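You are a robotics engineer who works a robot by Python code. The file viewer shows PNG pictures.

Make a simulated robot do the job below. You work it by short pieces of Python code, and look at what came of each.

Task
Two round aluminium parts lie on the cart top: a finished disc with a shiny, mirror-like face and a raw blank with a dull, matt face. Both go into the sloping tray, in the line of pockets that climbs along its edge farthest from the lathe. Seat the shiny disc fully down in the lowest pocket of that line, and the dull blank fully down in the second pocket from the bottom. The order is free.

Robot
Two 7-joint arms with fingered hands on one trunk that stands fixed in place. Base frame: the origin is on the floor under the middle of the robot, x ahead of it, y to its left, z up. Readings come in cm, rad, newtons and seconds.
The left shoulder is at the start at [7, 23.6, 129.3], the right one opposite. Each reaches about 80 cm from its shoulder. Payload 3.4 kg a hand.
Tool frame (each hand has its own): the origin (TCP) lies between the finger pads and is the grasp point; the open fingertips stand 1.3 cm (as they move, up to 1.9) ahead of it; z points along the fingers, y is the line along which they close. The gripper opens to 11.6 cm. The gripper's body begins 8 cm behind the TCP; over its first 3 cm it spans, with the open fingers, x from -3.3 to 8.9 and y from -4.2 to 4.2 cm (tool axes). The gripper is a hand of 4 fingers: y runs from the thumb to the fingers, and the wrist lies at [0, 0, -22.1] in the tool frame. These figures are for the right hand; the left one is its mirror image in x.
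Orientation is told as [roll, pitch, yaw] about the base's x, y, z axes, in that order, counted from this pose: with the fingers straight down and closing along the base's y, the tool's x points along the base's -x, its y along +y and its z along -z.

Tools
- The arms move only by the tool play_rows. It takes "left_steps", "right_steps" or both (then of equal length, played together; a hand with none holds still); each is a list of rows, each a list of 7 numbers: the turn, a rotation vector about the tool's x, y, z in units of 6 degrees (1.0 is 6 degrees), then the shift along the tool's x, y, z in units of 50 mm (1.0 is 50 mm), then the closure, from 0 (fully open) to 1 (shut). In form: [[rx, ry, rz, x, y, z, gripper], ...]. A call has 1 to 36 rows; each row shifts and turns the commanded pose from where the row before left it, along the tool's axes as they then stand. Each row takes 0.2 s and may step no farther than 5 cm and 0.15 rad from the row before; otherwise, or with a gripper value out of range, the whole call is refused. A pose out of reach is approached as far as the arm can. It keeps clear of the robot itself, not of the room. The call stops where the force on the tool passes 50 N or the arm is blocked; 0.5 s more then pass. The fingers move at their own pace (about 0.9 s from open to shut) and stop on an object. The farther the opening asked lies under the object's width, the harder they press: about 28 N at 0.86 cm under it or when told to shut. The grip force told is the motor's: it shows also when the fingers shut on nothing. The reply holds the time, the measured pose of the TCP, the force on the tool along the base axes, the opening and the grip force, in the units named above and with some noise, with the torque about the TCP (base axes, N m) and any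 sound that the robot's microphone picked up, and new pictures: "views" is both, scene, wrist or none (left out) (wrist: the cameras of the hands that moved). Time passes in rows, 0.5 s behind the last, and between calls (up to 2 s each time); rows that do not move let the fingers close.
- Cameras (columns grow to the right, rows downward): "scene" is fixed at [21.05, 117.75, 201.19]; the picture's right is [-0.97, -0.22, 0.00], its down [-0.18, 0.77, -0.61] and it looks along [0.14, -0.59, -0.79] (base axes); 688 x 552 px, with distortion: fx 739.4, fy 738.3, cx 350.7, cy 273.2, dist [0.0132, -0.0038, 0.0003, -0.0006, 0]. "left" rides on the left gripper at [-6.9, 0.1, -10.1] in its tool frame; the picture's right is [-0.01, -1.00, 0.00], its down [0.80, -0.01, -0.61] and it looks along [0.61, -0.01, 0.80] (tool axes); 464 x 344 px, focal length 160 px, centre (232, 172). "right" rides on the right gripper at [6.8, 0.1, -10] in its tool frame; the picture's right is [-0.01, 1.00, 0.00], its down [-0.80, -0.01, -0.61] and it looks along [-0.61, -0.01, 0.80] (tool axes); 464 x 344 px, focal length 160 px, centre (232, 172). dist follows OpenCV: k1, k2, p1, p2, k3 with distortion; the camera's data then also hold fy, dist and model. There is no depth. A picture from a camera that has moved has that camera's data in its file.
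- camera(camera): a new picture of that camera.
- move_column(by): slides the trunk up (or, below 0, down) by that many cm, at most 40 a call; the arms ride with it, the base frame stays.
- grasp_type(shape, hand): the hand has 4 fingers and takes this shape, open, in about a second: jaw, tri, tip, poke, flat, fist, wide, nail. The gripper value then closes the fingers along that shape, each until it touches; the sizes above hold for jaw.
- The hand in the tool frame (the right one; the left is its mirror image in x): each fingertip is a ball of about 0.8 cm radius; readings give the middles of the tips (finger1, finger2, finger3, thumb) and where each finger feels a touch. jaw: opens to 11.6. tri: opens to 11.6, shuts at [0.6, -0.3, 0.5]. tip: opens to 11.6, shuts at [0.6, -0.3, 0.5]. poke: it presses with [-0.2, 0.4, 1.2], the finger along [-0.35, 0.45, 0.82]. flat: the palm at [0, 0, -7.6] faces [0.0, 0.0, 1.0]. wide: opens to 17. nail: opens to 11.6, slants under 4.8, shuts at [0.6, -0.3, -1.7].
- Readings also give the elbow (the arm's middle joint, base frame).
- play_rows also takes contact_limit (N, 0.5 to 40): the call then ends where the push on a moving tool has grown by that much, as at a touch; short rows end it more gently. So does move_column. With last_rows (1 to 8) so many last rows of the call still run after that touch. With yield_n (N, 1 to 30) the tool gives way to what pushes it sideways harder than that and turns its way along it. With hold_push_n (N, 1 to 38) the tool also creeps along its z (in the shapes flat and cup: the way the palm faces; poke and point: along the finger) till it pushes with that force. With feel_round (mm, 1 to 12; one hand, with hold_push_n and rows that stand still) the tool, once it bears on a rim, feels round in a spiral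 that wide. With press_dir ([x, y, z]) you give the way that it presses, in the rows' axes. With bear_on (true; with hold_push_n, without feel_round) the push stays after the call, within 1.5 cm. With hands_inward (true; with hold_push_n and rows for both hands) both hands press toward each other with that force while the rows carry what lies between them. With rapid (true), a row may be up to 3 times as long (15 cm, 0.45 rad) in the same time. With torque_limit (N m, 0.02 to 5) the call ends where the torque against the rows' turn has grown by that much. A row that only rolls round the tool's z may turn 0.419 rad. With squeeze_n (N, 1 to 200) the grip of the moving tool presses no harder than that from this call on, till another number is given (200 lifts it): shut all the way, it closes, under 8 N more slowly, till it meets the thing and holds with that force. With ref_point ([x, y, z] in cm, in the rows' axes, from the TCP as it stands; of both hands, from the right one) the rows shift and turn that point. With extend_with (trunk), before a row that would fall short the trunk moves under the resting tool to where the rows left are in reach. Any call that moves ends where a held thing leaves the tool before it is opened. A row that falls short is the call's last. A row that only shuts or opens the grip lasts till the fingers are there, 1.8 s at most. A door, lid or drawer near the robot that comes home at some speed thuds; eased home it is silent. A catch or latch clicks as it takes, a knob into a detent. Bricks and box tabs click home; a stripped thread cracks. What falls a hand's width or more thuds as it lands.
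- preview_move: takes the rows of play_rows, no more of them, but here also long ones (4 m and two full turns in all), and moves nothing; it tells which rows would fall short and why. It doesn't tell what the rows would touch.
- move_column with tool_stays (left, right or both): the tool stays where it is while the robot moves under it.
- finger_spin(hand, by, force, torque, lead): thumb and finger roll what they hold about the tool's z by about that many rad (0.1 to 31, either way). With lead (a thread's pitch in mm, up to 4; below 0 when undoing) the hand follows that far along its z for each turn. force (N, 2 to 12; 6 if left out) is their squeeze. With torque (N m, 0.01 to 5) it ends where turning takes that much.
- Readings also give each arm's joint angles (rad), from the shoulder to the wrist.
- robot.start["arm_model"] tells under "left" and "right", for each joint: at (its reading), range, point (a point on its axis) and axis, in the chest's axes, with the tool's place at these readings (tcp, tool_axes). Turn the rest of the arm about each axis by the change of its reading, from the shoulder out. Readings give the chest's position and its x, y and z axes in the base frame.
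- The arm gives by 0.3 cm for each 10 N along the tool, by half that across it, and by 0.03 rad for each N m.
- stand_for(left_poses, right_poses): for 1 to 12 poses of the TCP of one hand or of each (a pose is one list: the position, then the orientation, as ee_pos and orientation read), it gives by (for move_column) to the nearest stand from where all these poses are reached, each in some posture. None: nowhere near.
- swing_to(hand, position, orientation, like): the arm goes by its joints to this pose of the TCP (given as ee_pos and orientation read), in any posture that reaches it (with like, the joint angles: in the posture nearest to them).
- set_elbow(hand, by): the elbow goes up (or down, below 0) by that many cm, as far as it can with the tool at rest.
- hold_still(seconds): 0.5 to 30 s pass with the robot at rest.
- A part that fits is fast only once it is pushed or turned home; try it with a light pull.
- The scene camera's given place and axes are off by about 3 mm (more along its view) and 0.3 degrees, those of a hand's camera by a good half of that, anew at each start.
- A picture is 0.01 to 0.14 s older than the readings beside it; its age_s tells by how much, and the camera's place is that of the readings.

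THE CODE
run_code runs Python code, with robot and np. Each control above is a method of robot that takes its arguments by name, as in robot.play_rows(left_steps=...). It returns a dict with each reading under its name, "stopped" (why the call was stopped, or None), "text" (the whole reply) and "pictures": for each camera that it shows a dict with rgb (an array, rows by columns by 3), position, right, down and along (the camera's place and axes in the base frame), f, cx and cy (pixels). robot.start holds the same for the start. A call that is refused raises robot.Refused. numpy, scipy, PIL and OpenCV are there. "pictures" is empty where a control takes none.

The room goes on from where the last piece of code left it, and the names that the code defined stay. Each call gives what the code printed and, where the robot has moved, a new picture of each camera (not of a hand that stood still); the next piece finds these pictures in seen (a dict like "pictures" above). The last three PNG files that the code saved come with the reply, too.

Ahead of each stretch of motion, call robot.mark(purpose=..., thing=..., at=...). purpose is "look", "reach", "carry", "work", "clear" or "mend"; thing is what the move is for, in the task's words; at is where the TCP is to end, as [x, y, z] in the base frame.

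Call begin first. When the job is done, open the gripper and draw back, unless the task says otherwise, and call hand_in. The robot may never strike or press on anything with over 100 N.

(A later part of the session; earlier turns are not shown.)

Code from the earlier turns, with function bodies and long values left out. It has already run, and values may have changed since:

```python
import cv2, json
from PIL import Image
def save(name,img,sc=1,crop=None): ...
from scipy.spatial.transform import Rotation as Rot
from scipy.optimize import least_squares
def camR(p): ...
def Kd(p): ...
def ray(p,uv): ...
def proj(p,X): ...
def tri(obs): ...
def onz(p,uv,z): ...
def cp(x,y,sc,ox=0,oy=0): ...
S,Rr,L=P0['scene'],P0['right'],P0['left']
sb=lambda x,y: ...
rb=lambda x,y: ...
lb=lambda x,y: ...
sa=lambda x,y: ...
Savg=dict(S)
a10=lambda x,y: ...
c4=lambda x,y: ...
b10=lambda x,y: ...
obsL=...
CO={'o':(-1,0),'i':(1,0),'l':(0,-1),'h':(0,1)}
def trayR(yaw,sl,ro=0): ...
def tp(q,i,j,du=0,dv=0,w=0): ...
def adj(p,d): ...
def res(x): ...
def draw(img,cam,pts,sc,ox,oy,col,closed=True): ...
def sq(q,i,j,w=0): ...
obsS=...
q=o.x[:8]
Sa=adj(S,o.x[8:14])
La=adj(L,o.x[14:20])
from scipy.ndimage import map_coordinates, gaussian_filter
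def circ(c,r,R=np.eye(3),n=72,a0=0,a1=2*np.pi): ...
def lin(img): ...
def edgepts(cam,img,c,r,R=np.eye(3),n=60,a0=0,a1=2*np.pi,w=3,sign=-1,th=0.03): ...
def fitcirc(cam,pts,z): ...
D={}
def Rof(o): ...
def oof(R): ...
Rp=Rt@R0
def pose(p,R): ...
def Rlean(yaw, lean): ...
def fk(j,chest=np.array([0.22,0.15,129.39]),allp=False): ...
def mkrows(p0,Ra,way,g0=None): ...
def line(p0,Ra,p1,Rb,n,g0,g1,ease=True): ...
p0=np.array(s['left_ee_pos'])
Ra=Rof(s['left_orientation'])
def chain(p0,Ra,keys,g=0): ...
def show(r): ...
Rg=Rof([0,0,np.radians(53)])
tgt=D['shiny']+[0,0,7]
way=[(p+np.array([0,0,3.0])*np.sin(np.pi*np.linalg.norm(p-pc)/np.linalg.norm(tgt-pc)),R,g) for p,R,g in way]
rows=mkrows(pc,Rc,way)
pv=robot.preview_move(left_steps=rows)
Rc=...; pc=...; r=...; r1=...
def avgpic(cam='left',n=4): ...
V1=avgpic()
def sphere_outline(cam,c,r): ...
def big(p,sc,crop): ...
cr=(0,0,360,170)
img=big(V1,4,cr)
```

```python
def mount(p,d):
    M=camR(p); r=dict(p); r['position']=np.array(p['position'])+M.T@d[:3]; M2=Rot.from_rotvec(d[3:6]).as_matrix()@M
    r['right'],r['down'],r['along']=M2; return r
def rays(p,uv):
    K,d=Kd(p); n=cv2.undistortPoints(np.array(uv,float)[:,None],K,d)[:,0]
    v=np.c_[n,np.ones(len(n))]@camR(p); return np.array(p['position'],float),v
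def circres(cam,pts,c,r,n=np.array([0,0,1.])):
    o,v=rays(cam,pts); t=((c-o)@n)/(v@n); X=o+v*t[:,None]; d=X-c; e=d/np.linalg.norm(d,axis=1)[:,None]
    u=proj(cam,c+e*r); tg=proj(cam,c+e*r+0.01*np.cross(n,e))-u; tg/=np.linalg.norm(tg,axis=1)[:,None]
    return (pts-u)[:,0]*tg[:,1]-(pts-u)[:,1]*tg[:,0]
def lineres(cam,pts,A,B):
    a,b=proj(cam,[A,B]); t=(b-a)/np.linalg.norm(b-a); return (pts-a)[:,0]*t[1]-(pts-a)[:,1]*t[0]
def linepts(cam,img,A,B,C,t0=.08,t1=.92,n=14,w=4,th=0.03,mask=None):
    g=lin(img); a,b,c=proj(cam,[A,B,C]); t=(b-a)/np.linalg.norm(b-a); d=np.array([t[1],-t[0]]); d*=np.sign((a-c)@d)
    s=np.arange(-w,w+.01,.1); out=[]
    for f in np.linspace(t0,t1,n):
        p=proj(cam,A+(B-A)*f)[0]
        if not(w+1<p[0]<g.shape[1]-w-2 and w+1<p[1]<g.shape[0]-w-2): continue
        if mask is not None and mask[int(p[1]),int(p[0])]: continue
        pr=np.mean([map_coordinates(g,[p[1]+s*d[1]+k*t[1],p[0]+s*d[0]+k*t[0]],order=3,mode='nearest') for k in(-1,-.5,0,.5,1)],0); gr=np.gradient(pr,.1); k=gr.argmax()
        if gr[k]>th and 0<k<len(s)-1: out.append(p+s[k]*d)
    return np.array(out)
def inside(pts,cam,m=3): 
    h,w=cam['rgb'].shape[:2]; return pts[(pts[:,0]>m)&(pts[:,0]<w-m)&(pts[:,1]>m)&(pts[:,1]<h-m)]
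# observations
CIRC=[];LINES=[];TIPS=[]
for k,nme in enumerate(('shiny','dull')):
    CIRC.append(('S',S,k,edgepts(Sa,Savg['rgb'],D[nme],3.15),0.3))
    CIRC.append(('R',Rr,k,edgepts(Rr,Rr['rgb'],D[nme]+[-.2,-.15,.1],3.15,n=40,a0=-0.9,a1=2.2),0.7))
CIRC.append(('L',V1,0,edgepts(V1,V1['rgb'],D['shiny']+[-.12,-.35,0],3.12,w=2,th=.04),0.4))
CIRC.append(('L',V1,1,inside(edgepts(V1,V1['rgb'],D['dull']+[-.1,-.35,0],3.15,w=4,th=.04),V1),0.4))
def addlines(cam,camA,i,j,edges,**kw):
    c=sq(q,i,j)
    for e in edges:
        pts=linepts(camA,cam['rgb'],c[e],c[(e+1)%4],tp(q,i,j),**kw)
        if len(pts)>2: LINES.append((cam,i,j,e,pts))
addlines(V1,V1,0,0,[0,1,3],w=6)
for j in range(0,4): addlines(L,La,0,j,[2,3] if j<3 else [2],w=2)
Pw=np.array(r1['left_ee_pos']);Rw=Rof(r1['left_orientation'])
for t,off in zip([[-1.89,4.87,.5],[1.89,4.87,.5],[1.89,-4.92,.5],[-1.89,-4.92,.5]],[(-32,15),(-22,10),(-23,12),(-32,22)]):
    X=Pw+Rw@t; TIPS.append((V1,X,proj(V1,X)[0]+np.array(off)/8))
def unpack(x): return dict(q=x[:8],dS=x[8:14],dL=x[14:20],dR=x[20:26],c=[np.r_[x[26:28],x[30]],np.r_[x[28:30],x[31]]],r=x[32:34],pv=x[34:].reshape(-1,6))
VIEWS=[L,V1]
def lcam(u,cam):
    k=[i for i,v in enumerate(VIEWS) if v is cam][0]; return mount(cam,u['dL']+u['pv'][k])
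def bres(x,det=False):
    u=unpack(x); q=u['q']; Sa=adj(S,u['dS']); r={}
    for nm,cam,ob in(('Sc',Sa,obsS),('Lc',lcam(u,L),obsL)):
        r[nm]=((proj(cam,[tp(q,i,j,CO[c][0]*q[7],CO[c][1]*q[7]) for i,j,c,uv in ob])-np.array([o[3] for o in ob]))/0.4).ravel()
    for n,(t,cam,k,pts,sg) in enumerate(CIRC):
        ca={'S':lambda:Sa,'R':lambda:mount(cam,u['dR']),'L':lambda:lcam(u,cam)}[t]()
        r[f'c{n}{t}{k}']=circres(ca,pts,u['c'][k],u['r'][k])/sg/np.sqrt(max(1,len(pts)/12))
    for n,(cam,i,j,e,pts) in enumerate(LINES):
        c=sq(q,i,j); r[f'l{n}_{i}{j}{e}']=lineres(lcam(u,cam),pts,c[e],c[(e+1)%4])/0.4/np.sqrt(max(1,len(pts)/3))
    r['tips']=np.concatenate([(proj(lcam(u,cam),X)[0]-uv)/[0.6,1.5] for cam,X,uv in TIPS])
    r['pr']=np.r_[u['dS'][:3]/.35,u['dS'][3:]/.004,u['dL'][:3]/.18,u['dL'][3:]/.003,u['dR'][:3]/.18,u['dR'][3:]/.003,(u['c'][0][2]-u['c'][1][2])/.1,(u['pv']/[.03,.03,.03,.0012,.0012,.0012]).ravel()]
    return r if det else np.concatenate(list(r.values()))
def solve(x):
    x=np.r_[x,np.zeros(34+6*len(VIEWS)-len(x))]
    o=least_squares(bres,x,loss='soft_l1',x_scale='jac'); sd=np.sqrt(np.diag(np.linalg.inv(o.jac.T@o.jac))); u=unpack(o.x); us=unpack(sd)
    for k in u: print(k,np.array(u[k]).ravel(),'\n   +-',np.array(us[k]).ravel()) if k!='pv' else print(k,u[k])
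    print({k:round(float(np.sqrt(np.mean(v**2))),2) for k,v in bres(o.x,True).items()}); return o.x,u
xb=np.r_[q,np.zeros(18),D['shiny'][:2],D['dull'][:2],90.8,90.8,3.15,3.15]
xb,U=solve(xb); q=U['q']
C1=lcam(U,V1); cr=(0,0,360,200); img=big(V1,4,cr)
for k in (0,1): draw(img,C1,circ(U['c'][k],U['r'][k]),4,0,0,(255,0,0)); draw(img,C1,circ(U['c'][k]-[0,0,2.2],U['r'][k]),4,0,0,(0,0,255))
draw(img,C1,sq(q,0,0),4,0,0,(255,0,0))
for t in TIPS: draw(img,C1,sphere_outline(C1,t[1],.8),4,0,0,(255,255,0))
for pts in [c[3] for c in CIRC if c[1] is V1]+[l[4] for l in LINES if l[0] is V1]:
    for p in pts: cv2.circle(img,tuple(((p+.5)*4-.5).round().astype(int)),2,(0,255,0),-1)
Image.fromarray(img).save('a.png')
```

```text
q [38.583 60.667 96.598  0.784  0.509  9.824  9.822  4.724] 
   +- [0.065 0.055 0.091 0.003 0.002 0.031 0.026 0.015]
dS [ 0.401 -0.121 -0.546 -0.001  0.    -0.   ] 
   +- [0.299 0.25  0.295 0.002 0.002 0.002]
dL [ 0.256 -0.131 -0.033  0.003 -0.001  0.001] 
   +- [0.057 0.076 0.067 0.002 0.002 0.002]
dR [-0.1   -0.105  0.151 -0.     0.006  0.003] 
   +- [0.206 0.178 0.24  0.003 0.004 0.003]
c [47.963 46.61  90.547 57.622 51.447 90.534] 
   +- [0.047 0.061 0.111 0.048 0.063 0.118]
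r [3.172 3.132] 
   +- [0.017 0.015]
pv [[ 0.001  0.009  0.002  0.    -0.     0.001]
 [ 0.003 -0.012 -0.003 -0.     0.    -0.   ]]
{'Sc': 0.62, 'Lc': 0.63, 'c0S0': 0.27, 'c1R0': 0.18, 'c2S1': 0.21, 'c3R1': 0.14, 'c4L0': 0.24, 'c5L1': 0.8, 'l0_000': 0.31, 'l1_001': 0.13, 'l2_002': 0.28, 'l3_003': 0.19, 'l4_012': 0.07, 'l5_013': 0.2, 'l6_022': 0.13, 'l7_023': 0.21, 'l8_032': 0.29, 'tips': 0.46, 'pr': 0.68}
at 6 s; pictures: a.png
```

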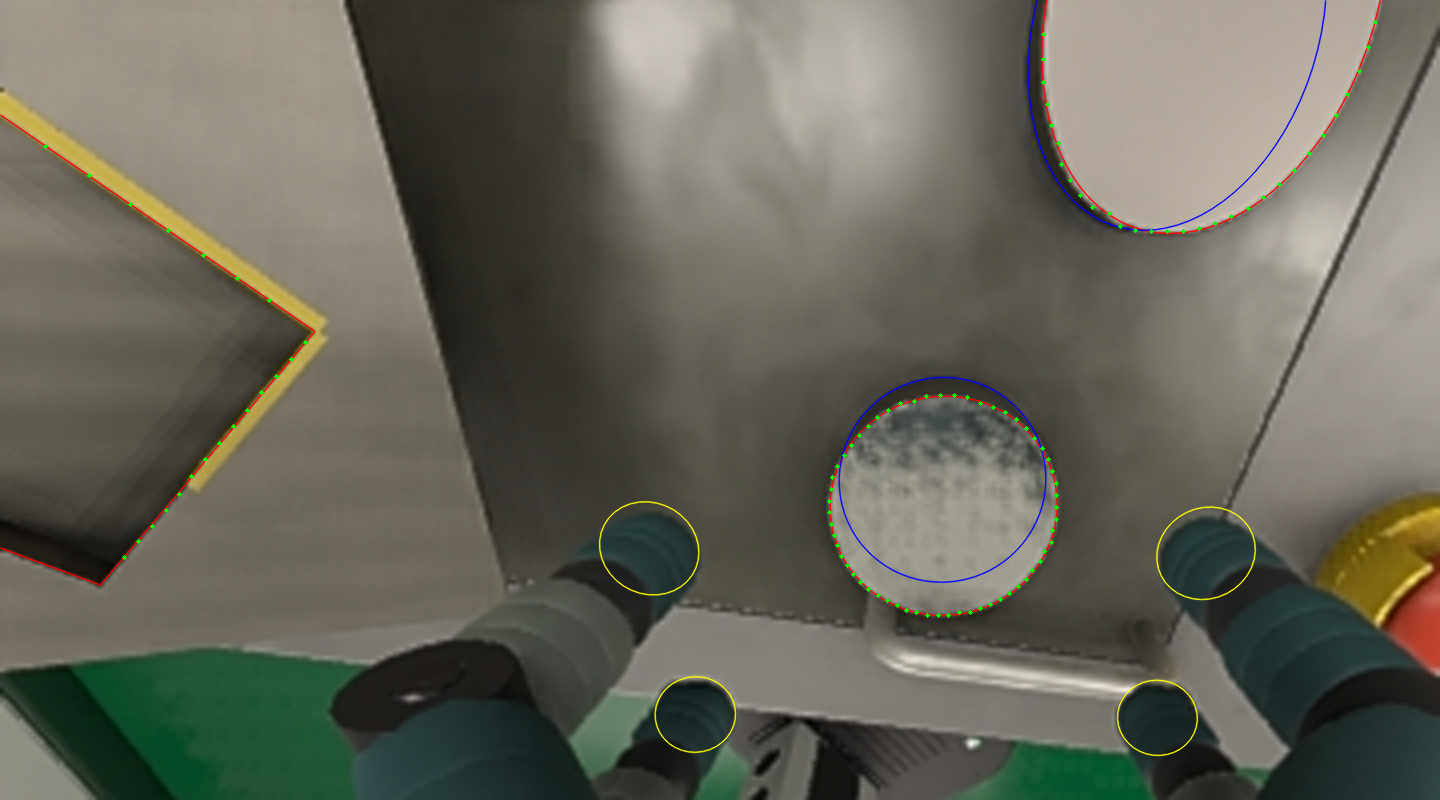

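```python
def cur(r): return np.array(r['left_ee_pos']),Rof(r['left_orientation'])
pc,Rc=cur(r1)
G1=U['c'][0]+[0,0,-0.05]
robot.mark(purpose='reach',thing='shiny disc',at=[float(a) for a in G1])
way=line(pc,Rc,G1,Rg,7,0.28,0.31)
way=[(np.r_[G1[:2]+(pc[:2]-G1[:2])*max(0,1-(k+1)/4),p[2]],R,g) for k,(p,R,g) in enumerate(way)]
way+=[(G1,Rg,0.31),(G1,Rg,1.0),(G1,Rg,1.0)]
r=robot.play_rows(left_steps=mkrows(pc,Rc,way),squeeze_n=16,views='wrist'); show(r); r2=r
V2=avgpic(); save('a.png',V2['rgb'],6,(120,80,350,260))
```

```text
stopped None
time_s 13.4
left_ee_pos [47.93, 46.51, 90.65]
left_orientation [-0.003, 0.004, 0.928]
left_ft_force [0.7, -0.1, 0.5]
left_moment [0.01, -0.04, -0.04]
left_gripper_width 0.0
left_gripper_force 15.6
left_fingertips [[-1.9, 0.46, 0.51], [1.88, 0.57, 0.56], [1.9, -0.48, 0.53], [-1.83, -0.59, 0.35]]
left_joint angles [-0.579, 2.262, 0.129, 1.473, -0.887, 1.152, -0.639]
left_elbow [19.09, 44.27, 123.72]
chest position [0.42, 0.15, 110.42]
["left joints allow a turn about the tool's z of: [2.443, -3.84]"] []
spread [0. 0. 0.] [0. 0. 0.] ['stopped', 'text', 'taken', 'pictures']
at 13 s; pictures: scene, left, a.png
```

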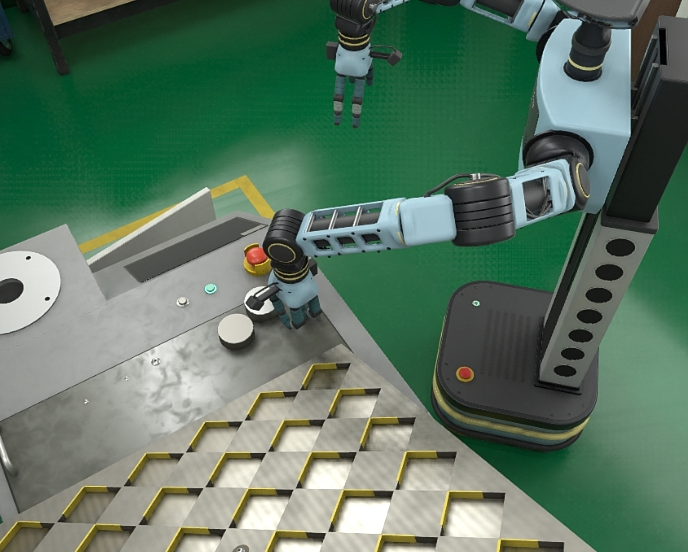

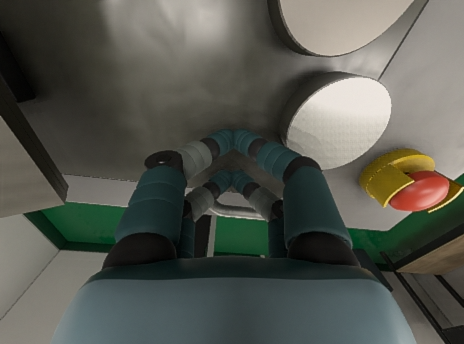

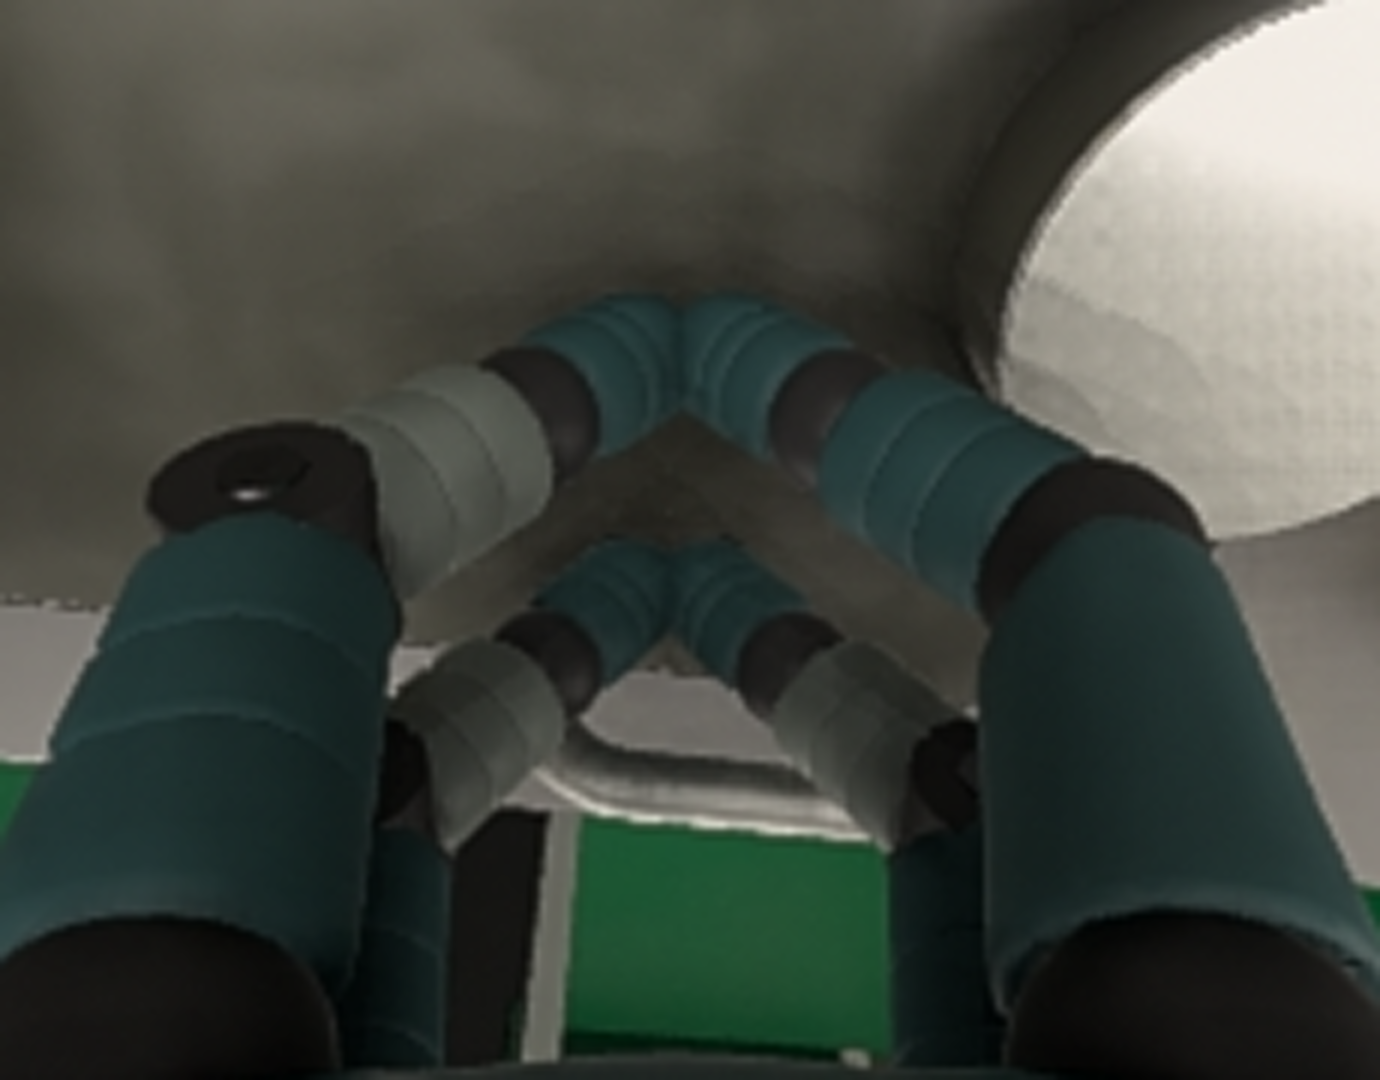

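```python
print(r2['text'])
S2=avgpic('scene',5)
Sa=adj(S,U['dS']); C2=mount(V2,U['dL'])
cr=(205,230,345,360); img=big(S2,9,cr)
for k in (0,1): draw(img,Sa,circ(U['c'][k],U['r'][k]),9,*cr[:2],(255,0,0))
Image.fromarray(img).save('a.png')
cr=(220,0,464,230); img=big(V2,5,cr)
draw(img,C2,circ(U['c'][1],U['r'][1]),5,*cr[:2],(255,0,0)); draw(img,C2,circ(U['c'][1]-[0,0,2.2],U['r'][1]),5,*cr[:2],(0,0,255))
Image.fromarray(img).save('b.png')
print(onz(C2,(338,121),90.55), onz(Sa,(262,300),90.55))
```

```text
time_s: 13.4
left_ee_pos: [47.93, 46.51, 90.65]
left_orientation: [-0.003, 0.004, 0.928]
left_ft_force: [0.7, -0.1, 0.5]
left_mean force: [-0.41, 0.11, 13.57]
left_moment: [0.01, -0.04, -0.04]
left_gripper_width: 0.0
left_gripper_force: 15.6
left_shape: jaw
left_fingertips: [[-1.9, 0.46, 0.51], [1.88, 0.57, 0.56], [1.9, -0.48, 0.53], [-1.83, -0.59, 0.35]]
left_joint angles: [-0.579, 2.262, 0.129, 1.473, -0.887, 1.152, -0.639]
left_elbow: [19.09, 44.27, 123.72]
right_ee_pos: [47.51, 1.63, 104.41]
right_orientation: [-0.002, 0.002, 0.001]
right_ft_force: [0.4, 0.2, 0.0]
right_mean force: [-0.07, 0.22, -0.06]
right_moment: [0.02, 0.0, 0.01]
right_gripper_width: 11.59
right_gripper_force: 0.1
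right_shape: jaw
right_fingertips: [[1.91, 6.67, 0.44], [-1.89, 6.56, 0.57], [-1.9, -6.59, 0.5], [1.85, -6.61, 0.56]]
right_joint angles: [1.838, 0.131, -1.403, 1.26, -1.375, 1.84, 2.749]
right_elbow: [33.55, -24.59, 118.01]
left joints allow a turn about the tool's z of: [2.443, -3.84]
trunk travel left (down, up): [-61.0, 33.0]
chest position: [0.42, 0.15, 110.42]
chest axes: [[1.0, 0.0, -0.0029], [0.0, 1.0, -0.0016], [0.0029, 0.0016, 1.0]]
spread [0. 0. 0.] [0. 0. 0.] ['stopped', 'text', 'taken', 'pictures']
[55.439 45.092 90.55 ] [54.75  44.573 90.55 ]
at 13 s; pictures: a.png, b.png
```

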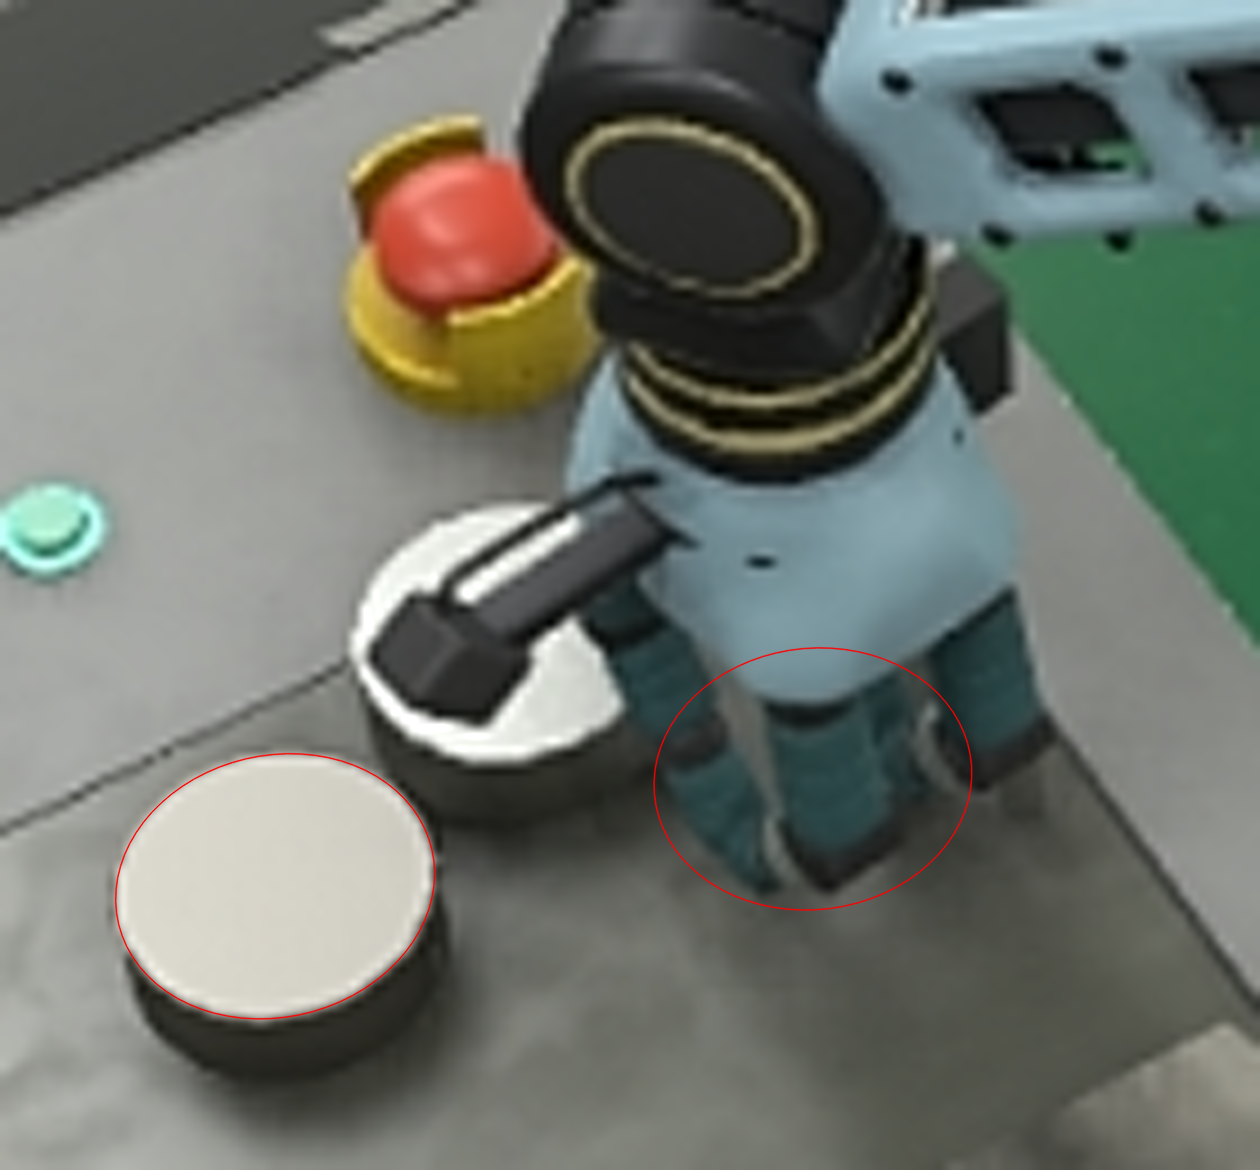

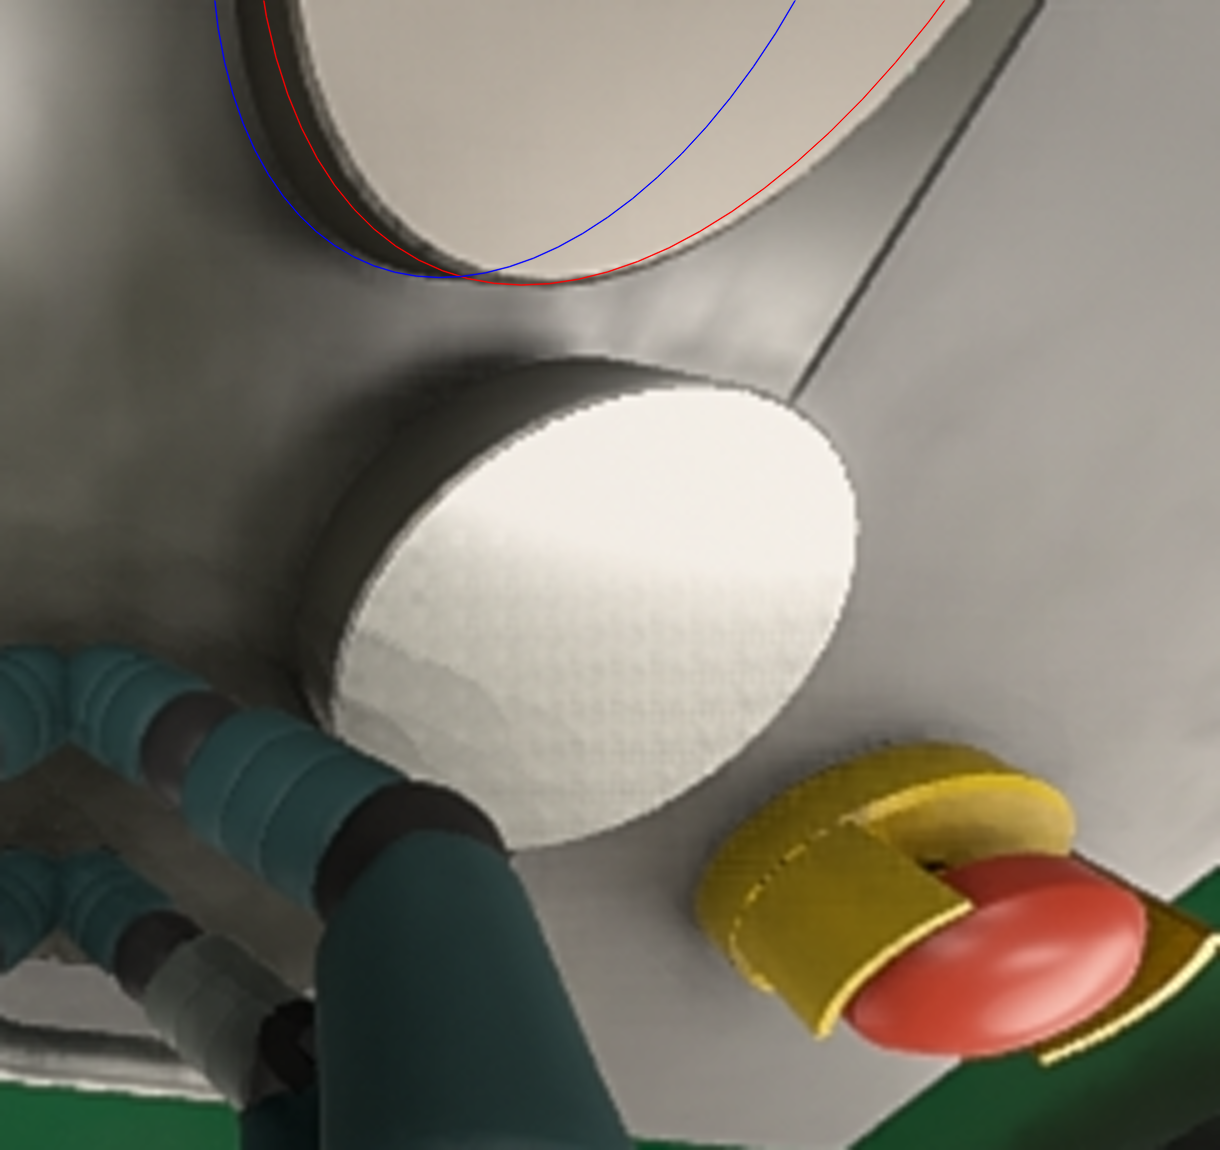

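```python
def fit3(cam,pts,c,r,free_tilt=False):
    def f(x):
        n=np.array([x[3],x[4],1.]) if free_tilt else np.array([0,0,1.]); n=n/np.linalg.norm(n)
        return circres(cam,pts,x[:3],r,n)
    o=least_squares(f,np.r_[c,0,0] if free_tilt else c,loss='soft_l1',f_scale=.4); return o.x,o.fun.std()
b5=lambda x,y:cp(x,y,5,220,0)
man=np.array([b5(*p) for p in[(335,690),(370,580),(450,480),(560,410),(700,384),(800,412),(857,520),(830,650),(720,780),(560,845)]])
c0,sd=fit3(C2,man,np.array([55,44.7,90.5]),3.17); print(c0,sd)
pts=edgepts(C2,V2['rgb'],c0,3.17,w=2.5,n=90,th=.04); pts=pts[~((pts[:,0]<326)&(pts[:,1]>142))]
print(fit3(C2,pts,c0,3.17),fit3(C2,pts,c0,3.17,True)); ptsS2=pts
man=np.array([b5(*p) for p in[(300,5),(320,100),(380,205),(470,268),(560,283),(680,252),(800,175),(900,80),(965,5)]])
c1,sd=fit3(C2,man,U['c'][1],3.13); print(c1,sd)
ptsD2=inside(edgepts(C2,V2['rgb'],c1,3.13,w=3,n=120,th=.03),V2); print(fit3(C2,ptsD2,c1,3.13))
pS=edgepts(Sa,S2['rgb'],c0,3.17,w=3,n=60,th=.05); 
print('scene dull',fitcirc(Sa,edgepts(Sa,S2['rgb'],U['c'][1],3.13),90.534),U['c'][1])
keep=(pS[:,0]<272); print('scene shiny',fitcirc(Sa,pS[keep],90.55))
print({k:v for k,v in V2.items() if k!='rgb'}); print({k:v for k,v in r2['pictures']['left'].items() if k!='rgb'})
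print(np.abs(r2['pictures']['left']['rgb'].astype(float)-V2['rgb']).mean())
for rr,V in((r1,V1),(r2,V2)):
    P,R=cur(rr); print(R.T@(V['position']-P), camR(V)@R)
save('a.png',V2['rgb'],10,(270,0,400,110))
```

```text
[55.109 44.407 90.498] 0.6892150260150041
(array([55.133, 44.344, 90.395]), np.float64(0.5115095594229494)) (array([55.117, 44.346, 90.39 , -0.015, -0.005]), np.float64(0.4795945337262014))
[57.908 51.243 90.32 ] 0.2219265723415122
(array([57.892, 51.305, 90.432]), np.float64(0.5025003747079592))
scene dull (array([57.63 , 51.44 ,  3.128]), np.float64(0.024822360239557067)) [57.622 51.447 90.534]
scene shiny (array([54.926, 44.544,  3.139]), np.float64(0.09816659494056915))
{'position': array([ 51.94,  52.01, 100.46]), 'right': array([ 0.804, -0.595,  0.004]), 'down': array([-0.473, -0.635,  0.61 ]), 'along': array([-0.361, -0.492, -0.792]), 'f': 160.0, 'cx': 232.0, 'cy': 172.0, 'age_s': 0.079}
{'position': array([ 51.94,  52.01, 100.46]), 'right': array([ 0.804, -0.595,  0.004]), 'down': array([-0.473, -0.635,  0.61 ]), 'along': array([-0.361, -0.492, -0.792]), 'f': 160.0, 'cx': 232.0, 'cy': 172.0, 'age_s': 0.079}
4.397036220261962
[ -6.682   0.259 -10.026] [[-0.009 -1.    -0.001]
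 [ 0.796 -0.007 -0.606]
 [ 0.606 -0.006  0.796]]
[-6.767  0.058 -9.837] [[-0.005 -1.    -0.   ]
 [ 0.795 -0.004 -0.607]
 [ 0.607 -0.004  0.795]]
at 13 s; pictures: a.png
```

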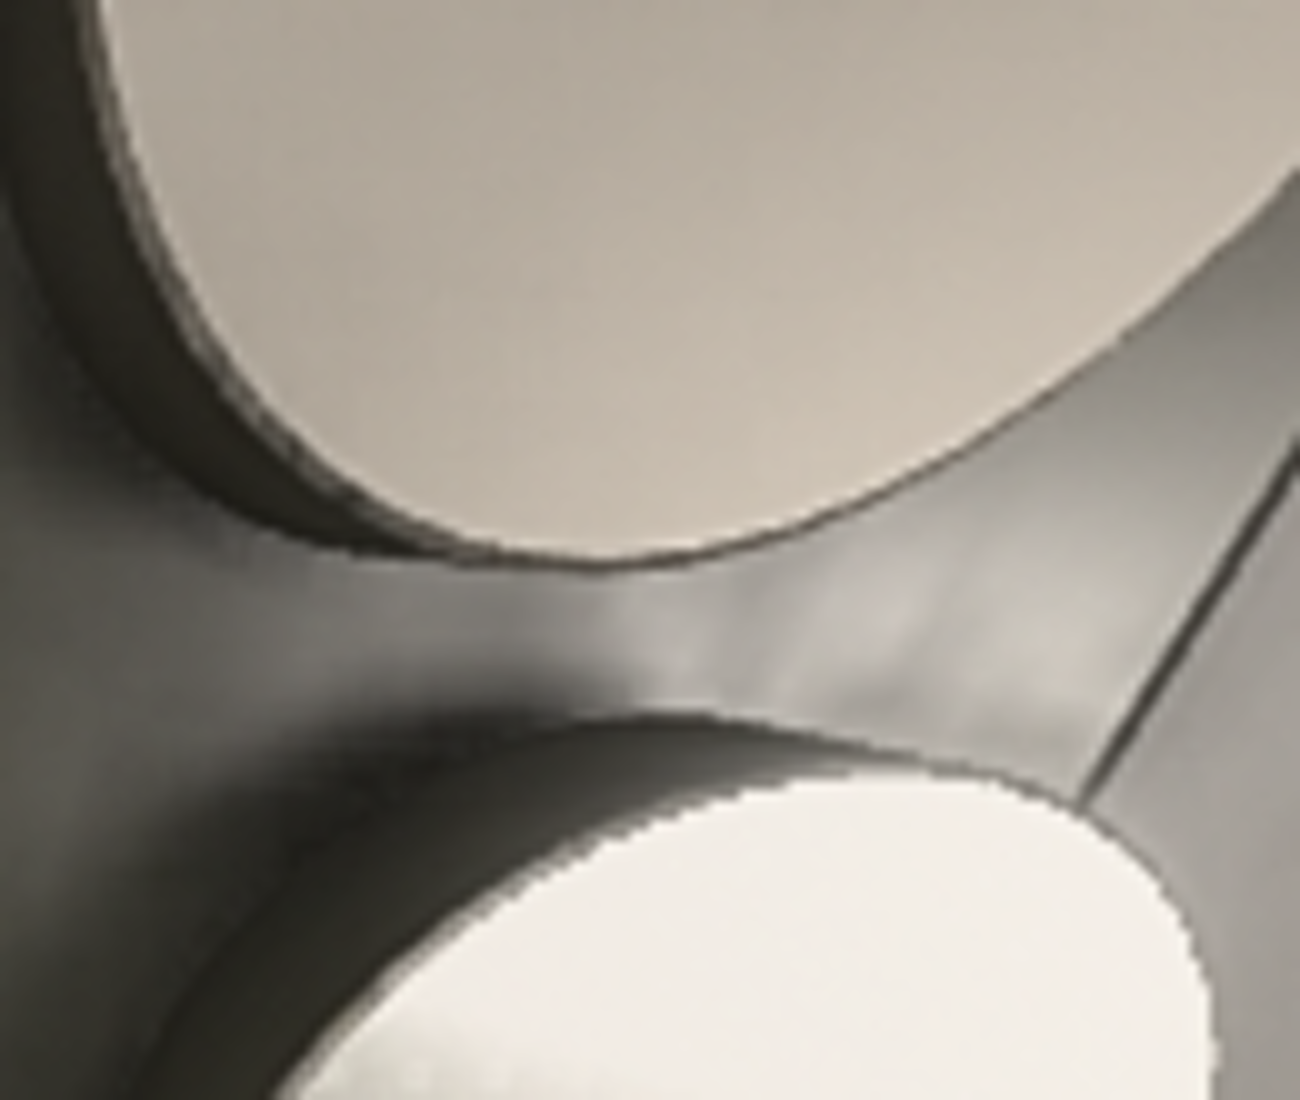

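```python
P,R=cur(r1); Mp=R.T@(C1['position']-P); MR=camR(C1)@R; print(Mp,MR)
def hcam(V,P,R):
    c=dict(V); c['position']=P+R@Mp; c['right'],c['down'],c['along']=MR@R.T; return c
P2,R2=cur(r2); H2=hcam(V2,P2,R2)
for rad in (3.17,3.12,3.08): print(rad,fit3(H2,ptsS2,c0,rad),fit3(H2,ptsD2,c1,rad))
cr=(180,100,290,200); img=big(V2,10,cr)
for t in r2['left_fingertips']: draw(img,H2,sphere_outline(H2,P2+R2@t,.8),10,*cr[:2],(255,255,0))
Image.fromarray(img).save('a.png')
a3=lambda x,y:cp(x,y,3)
print('estop top',tri([(Sa,sb(333,125)),(C1,a3(1097,455)),(H2,b5(995,955))]))
print('guard corner',tri([(C1,a3(1073,421)),(H2,b5(972,906))]), tri([(C1,a3(1027,470)),(H2,b5(822,1036))]))
print('guard base', onz(H2,b5(700,900),88.0),onz(H2,b5(790,790),88.0),onz(H2,b5(920,745),88.0))
```

```text
[-6.82   0.002 -9.967] [[-0.01  -1.    -0.001]
 [ 0.794 -0.007 -0.608]
 [ 0.608 -0.006  0.794]]
3.17 (array([54.971, 44.424, 90.571]), np.float64(0.5193396951508199)) (array([57.775, 51.39 , 90.496]), np.float64(0.5011783086093364))
3.12 (array([54.924, 44.544, 90.729]), np.float64(0.5193397071211006)) (array([57.684, 51.4  , 90.655]), np.float64(0.5011783088968659))
3.08 (array([54.887, 44.64 , 90.855]), np.float64(0.519339707079999)) (array([57.611, 51.408, 90.782]), np.float64(0.5011783096619163))
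estop top (array([59.04, 34.91, 90.82]), [array([-0.9,  0.4]), array([0.3, 0.9]), array([-2.2,  0.5])])
guard corner (array([58.11, 38.28, 91.97]), [array([-0.1,  0.1]), array([ 0.2, -0.1])]) (array([55.81, 37.93, 92.85]), [array([-1.8,  1.1]), array([ 3.1, -1.2])])
guard base [56.351 35.511 88.   ] [58.24  37.462 88.   ] [60.26  37.157 88.   ]
at 13 s; pictures: a.png
```

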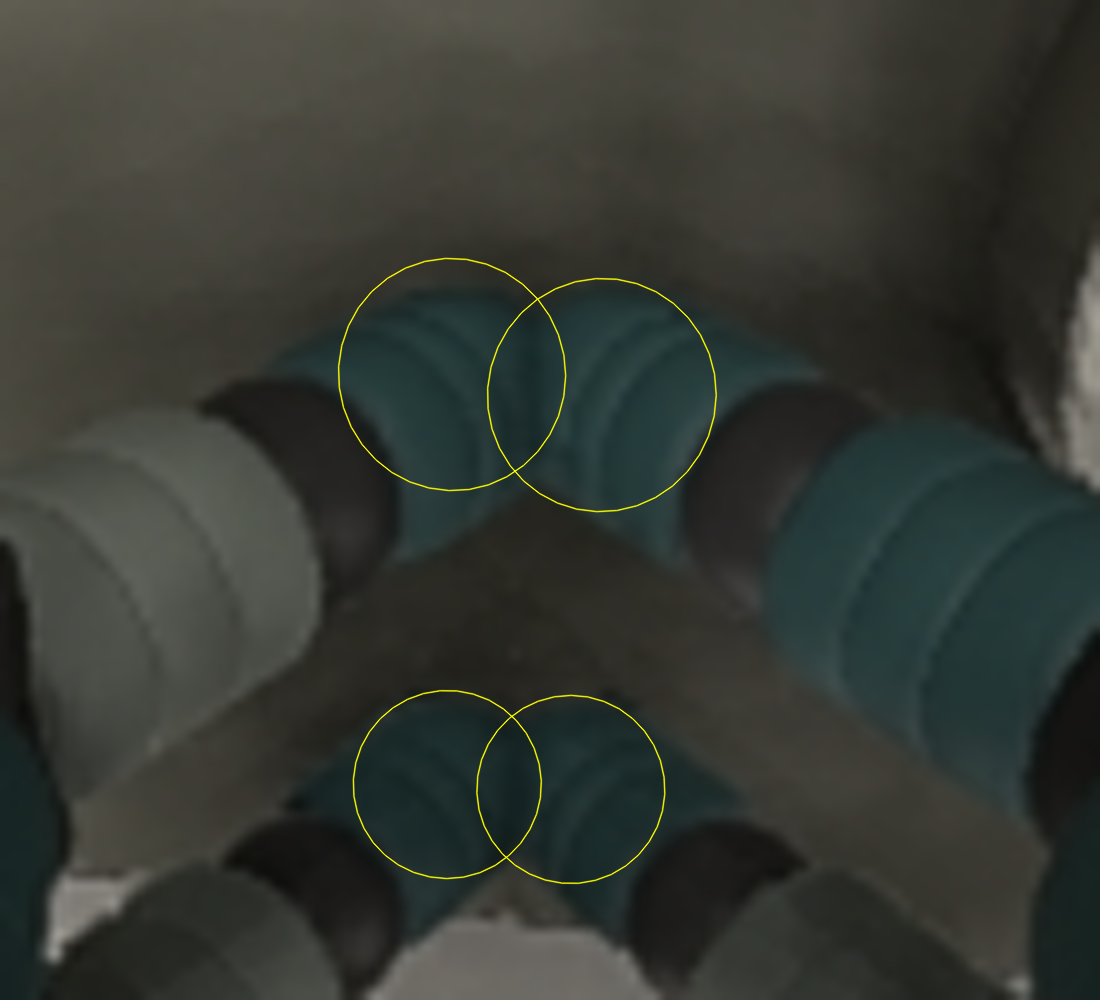

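```python
from scipy.interpolate import CubicSpline, PchipInterpolator
def spline(keys,n,gk):
    """keys: list of (t,p,R); smooth monotone path, n rows; gk: list of (t,g)"""
    ts=[k[0] for k in keys]; f=PchipInterpolator(ts,np.array([k[1] for k in keys]))
    Ra=keys[0][2]; fr=PchipInterpolator(ts,np.array([Rot.from_matrix(Ra.T@k[2]).as_rotvec() for k in keys]))
    out=[]
    for t in np.linspace(ts[0],ts[-1],n+1)[1:]:
        out.append((f(t),Ra@Rot.from_rotvec(fr(t)).as_matrix(),float(np.interp(t,*zip(*gk)))))
    return out
pc,Rc=P2,R2
Rg=Rof([0,0,np.radians(75)]); G1=np.array([54.95,44.5,90.1])
keys=[(0,pc,Rc),(3,pc+[0.3,-0.1,3.8],Rc),(5,(pc+G1)/2+[0,0,4.9],Rof([0,0,np.radians(64)])),(8,G1+[0,0,4.2],Rg),(12,G1+[0,0,0.4],Rg),(13,G1,Rg)]
way=spline(keys,13,[(0,1.0),(2,1.0),(3,.8),(6,0.28),(13,0.28)])
rows=mkrows(pc,Rc,way); pv=robot.preview_move(left_steps=rows); print(pv['text'])
robot.mark(purpose='mend',thing='shiny disc',at=[float(a) for a in G1])
if 'every row' in pv['text']:
    r=robot.play_rows(left_steps=rows,squeeze_n=9); show(r); r3=r
    V3=avgpic(); P3,R3=cur(r3); H3=hcam(V3,P3,R3)
    cr=(120,80,350,260); img=big(V3,6,cr)
    draw(img,H3,circ([54.95,44.5,90.6],3.15),6,*cr[:2],(255,0,0))
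    for t in r3['left_fingertips']: draw(img,H3,sphere_outline(H3,P3+R3@t,.8),6,*cr[:2],(255,255,0))
    Image.fromarray(img).save('a.png')
```

```text
every row is in reach
left fingertips at the last pose, as now bent (base frame): [[55.0, 46.5, 89.5], [53.9, 42.8, 89.5], [54.9, 42.6, 89.5], [56.0, 46.2, 89.6]]
stopped None
time_s 16.5
left_ee_pos [54.83, 44.51, 90.03]
left_orientation [0.001, -0.001, 1.303]
left_ft_force [0.2, 0.7, 0.1]
left_moment [0.01, 0.0, 0.0]
left_gripper_width 8.42
left_gripper_force 0.0
left_fingertips [[-1.91, 4.97, 0.48], [1.89, 5.02, 0.43], [1.96, -4.98, 0.47], [-1.84, -5.0, 0.44]]
left_joint angles [-0.92, 2.419, 0.361, 1.126, -0.778, 1.213, -0.316]
left_elbow [25.37, 40.73, 121.01]
chest position [0.46, 0.14, 110.39]
["left joints allow a turn about the tool's z of: [2.793, -3.316]"] []
spread [0. 0. 0.] [0. 0. 0.] ['stopped', 'text', 'taken', 'pictures']
at 17 s; pictures: scene, left, a.png
```

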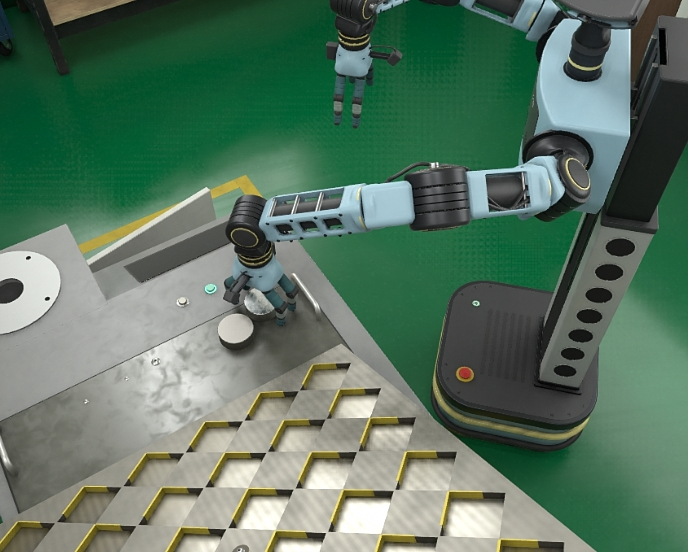

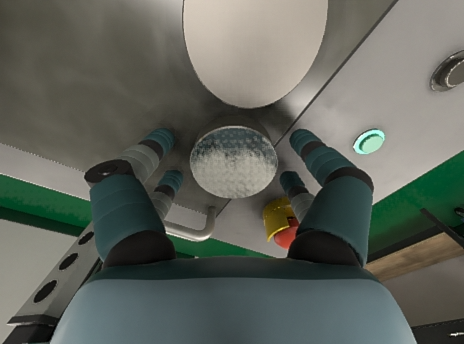

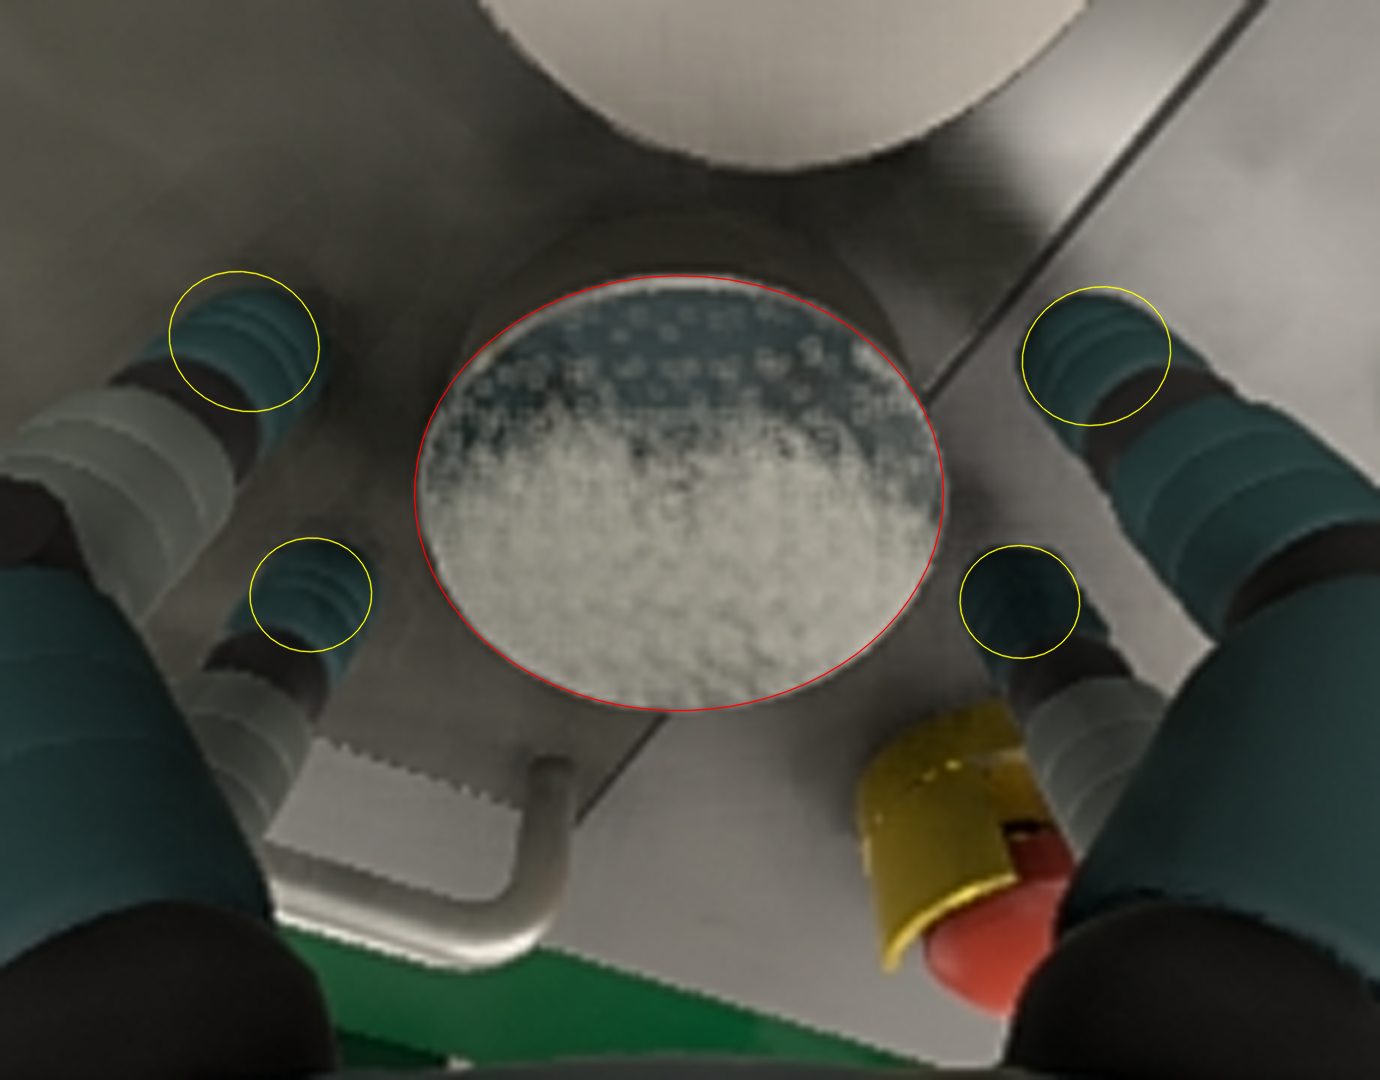

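```python
z=lambda g:[0,0,0,0,0,0,g]
r=robot.play_rows(left_steps=[z(.42),z(.52),z(.62),z(.62)],squeeze_n=9); show(r); r4=r
print(r['text'])
V4=avgpic(); P4,R4=cur(r4); H4=hcam(V4,P4,R4)
cr=(120,80,350,260); img=big(V4,6,cr)
draw(img,H4,circ([54.95,44.5,90.6],3.15),6,*cr[:2],(255,0,0))
for t in r4['left_fingertips']: draw(img,H4,sphere_outline(H4,P4+R4@t,.8),6,*cr[:2],(255,255,0))
Image.fromarray(img).save('a.png')
```

```text
stopped None
time_s 18.7
left_ee_pos [54.84, 44.51, 90.0]
left_orientation [-0.001, 0.001, 1.303]
left_ft_force [0.3, -0.1, -0.1]
left_moment [-0.02, 0.0, 0.02]
left_gripper_width 5.01
left_gripper_force 8.5
left_fingertips [[-1.92, 3.29, 0.42], [1.9, 3.12, 0.39], [1.83, -3.17, 0.39], [-1.93, -3.38, 0.43]]
left_joint angles [-0.918, 2.417, 0.361, 1.127, -0.778, 1.211, -0.316]
left_elbow [25.09, 41.21, 121.15]
chest position [0.37, 0.21, 110.24]
left_touch [[-1.65, 2.87, 0.43], [1.47, 2.71, 0.4], [1.44, -2.82, 0.37], [-1.71, -2.83, 0.44]]
["left joints allow a turn about the tool's z of: [2.793, -3.316]"] []
time_s: 18.7
left_ee_pos: [54.84, 44.51, 90.0]
left_orientation: [-0.001, 0.001, 1.303]
left_ft_force: [0.3, -0.1, -0.1]
left_mean force: [0.21, -0.08, -0.18]
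left_moment: [-0.02, 0.0, 0.02]
left_gripper_width: 5.01
left_gripper_force: 8.5
left_shape: jaw
left_fingertips: [[-1.92, 3.29, 0.42], [1.9, 3.12, 0.39], [1.83, -3.17, 0.39], [-1.93, -3.38, 0.43]]
left_touch: [[-1.65, 2.87, 0.43], [1.47, 2.71, 0.4], [1.44, -2.82, 0.37], [-1.71, -2.83, 0.44]]
left_joint angles: [-0.918, 2.417, 0.361, 1.127, -0.778, 1.211, -0.316]
left_elbow: [25.09, 41.21, 121.15]
right_ee_pos: [47.52, 1.65, 104.4]
right_orientation: [-0.002, 0.002, 0.001]
right_ft_force: [0.3, -0.1, -0.9]
right_mean force: [-0.04, 0.11, 0.24]
right_moment: [0.0, 0.01, 0.02]
right_gripper_width: 11.59
right_gripper_force: 0.1
right_shape: jaw
right_fingertips: [[1.91, 6.67, 0.44], [-1.89, 6.56, 0.57], [-1.9, -6.59, 0.5], [1.85, -6.61, 0.56]]
right_joint angles: [1.838, 0.131, -1.403, 1.26, -1.375, 1.84, 2.749]
right_elbow: [33.55, -24.59, 118.01]
left joints allow a turn about the tool's z of: [2.793, -3.316]
trunk travel left (down, up): [-61.0, 33.0]
chest position: [0.37, 0.21, 110.24]
chest axes: [[1.0, 0.0, -0.0033], [0.0, 1.0, -0.0015], [0.0033, 0.0015, 1.0]]
spread [0. 0. 0.] [0. 0. 0.] ['stopped', 'text', 'taken', 'pictures']
at 19 s; pictures: scene, left, a.png
```

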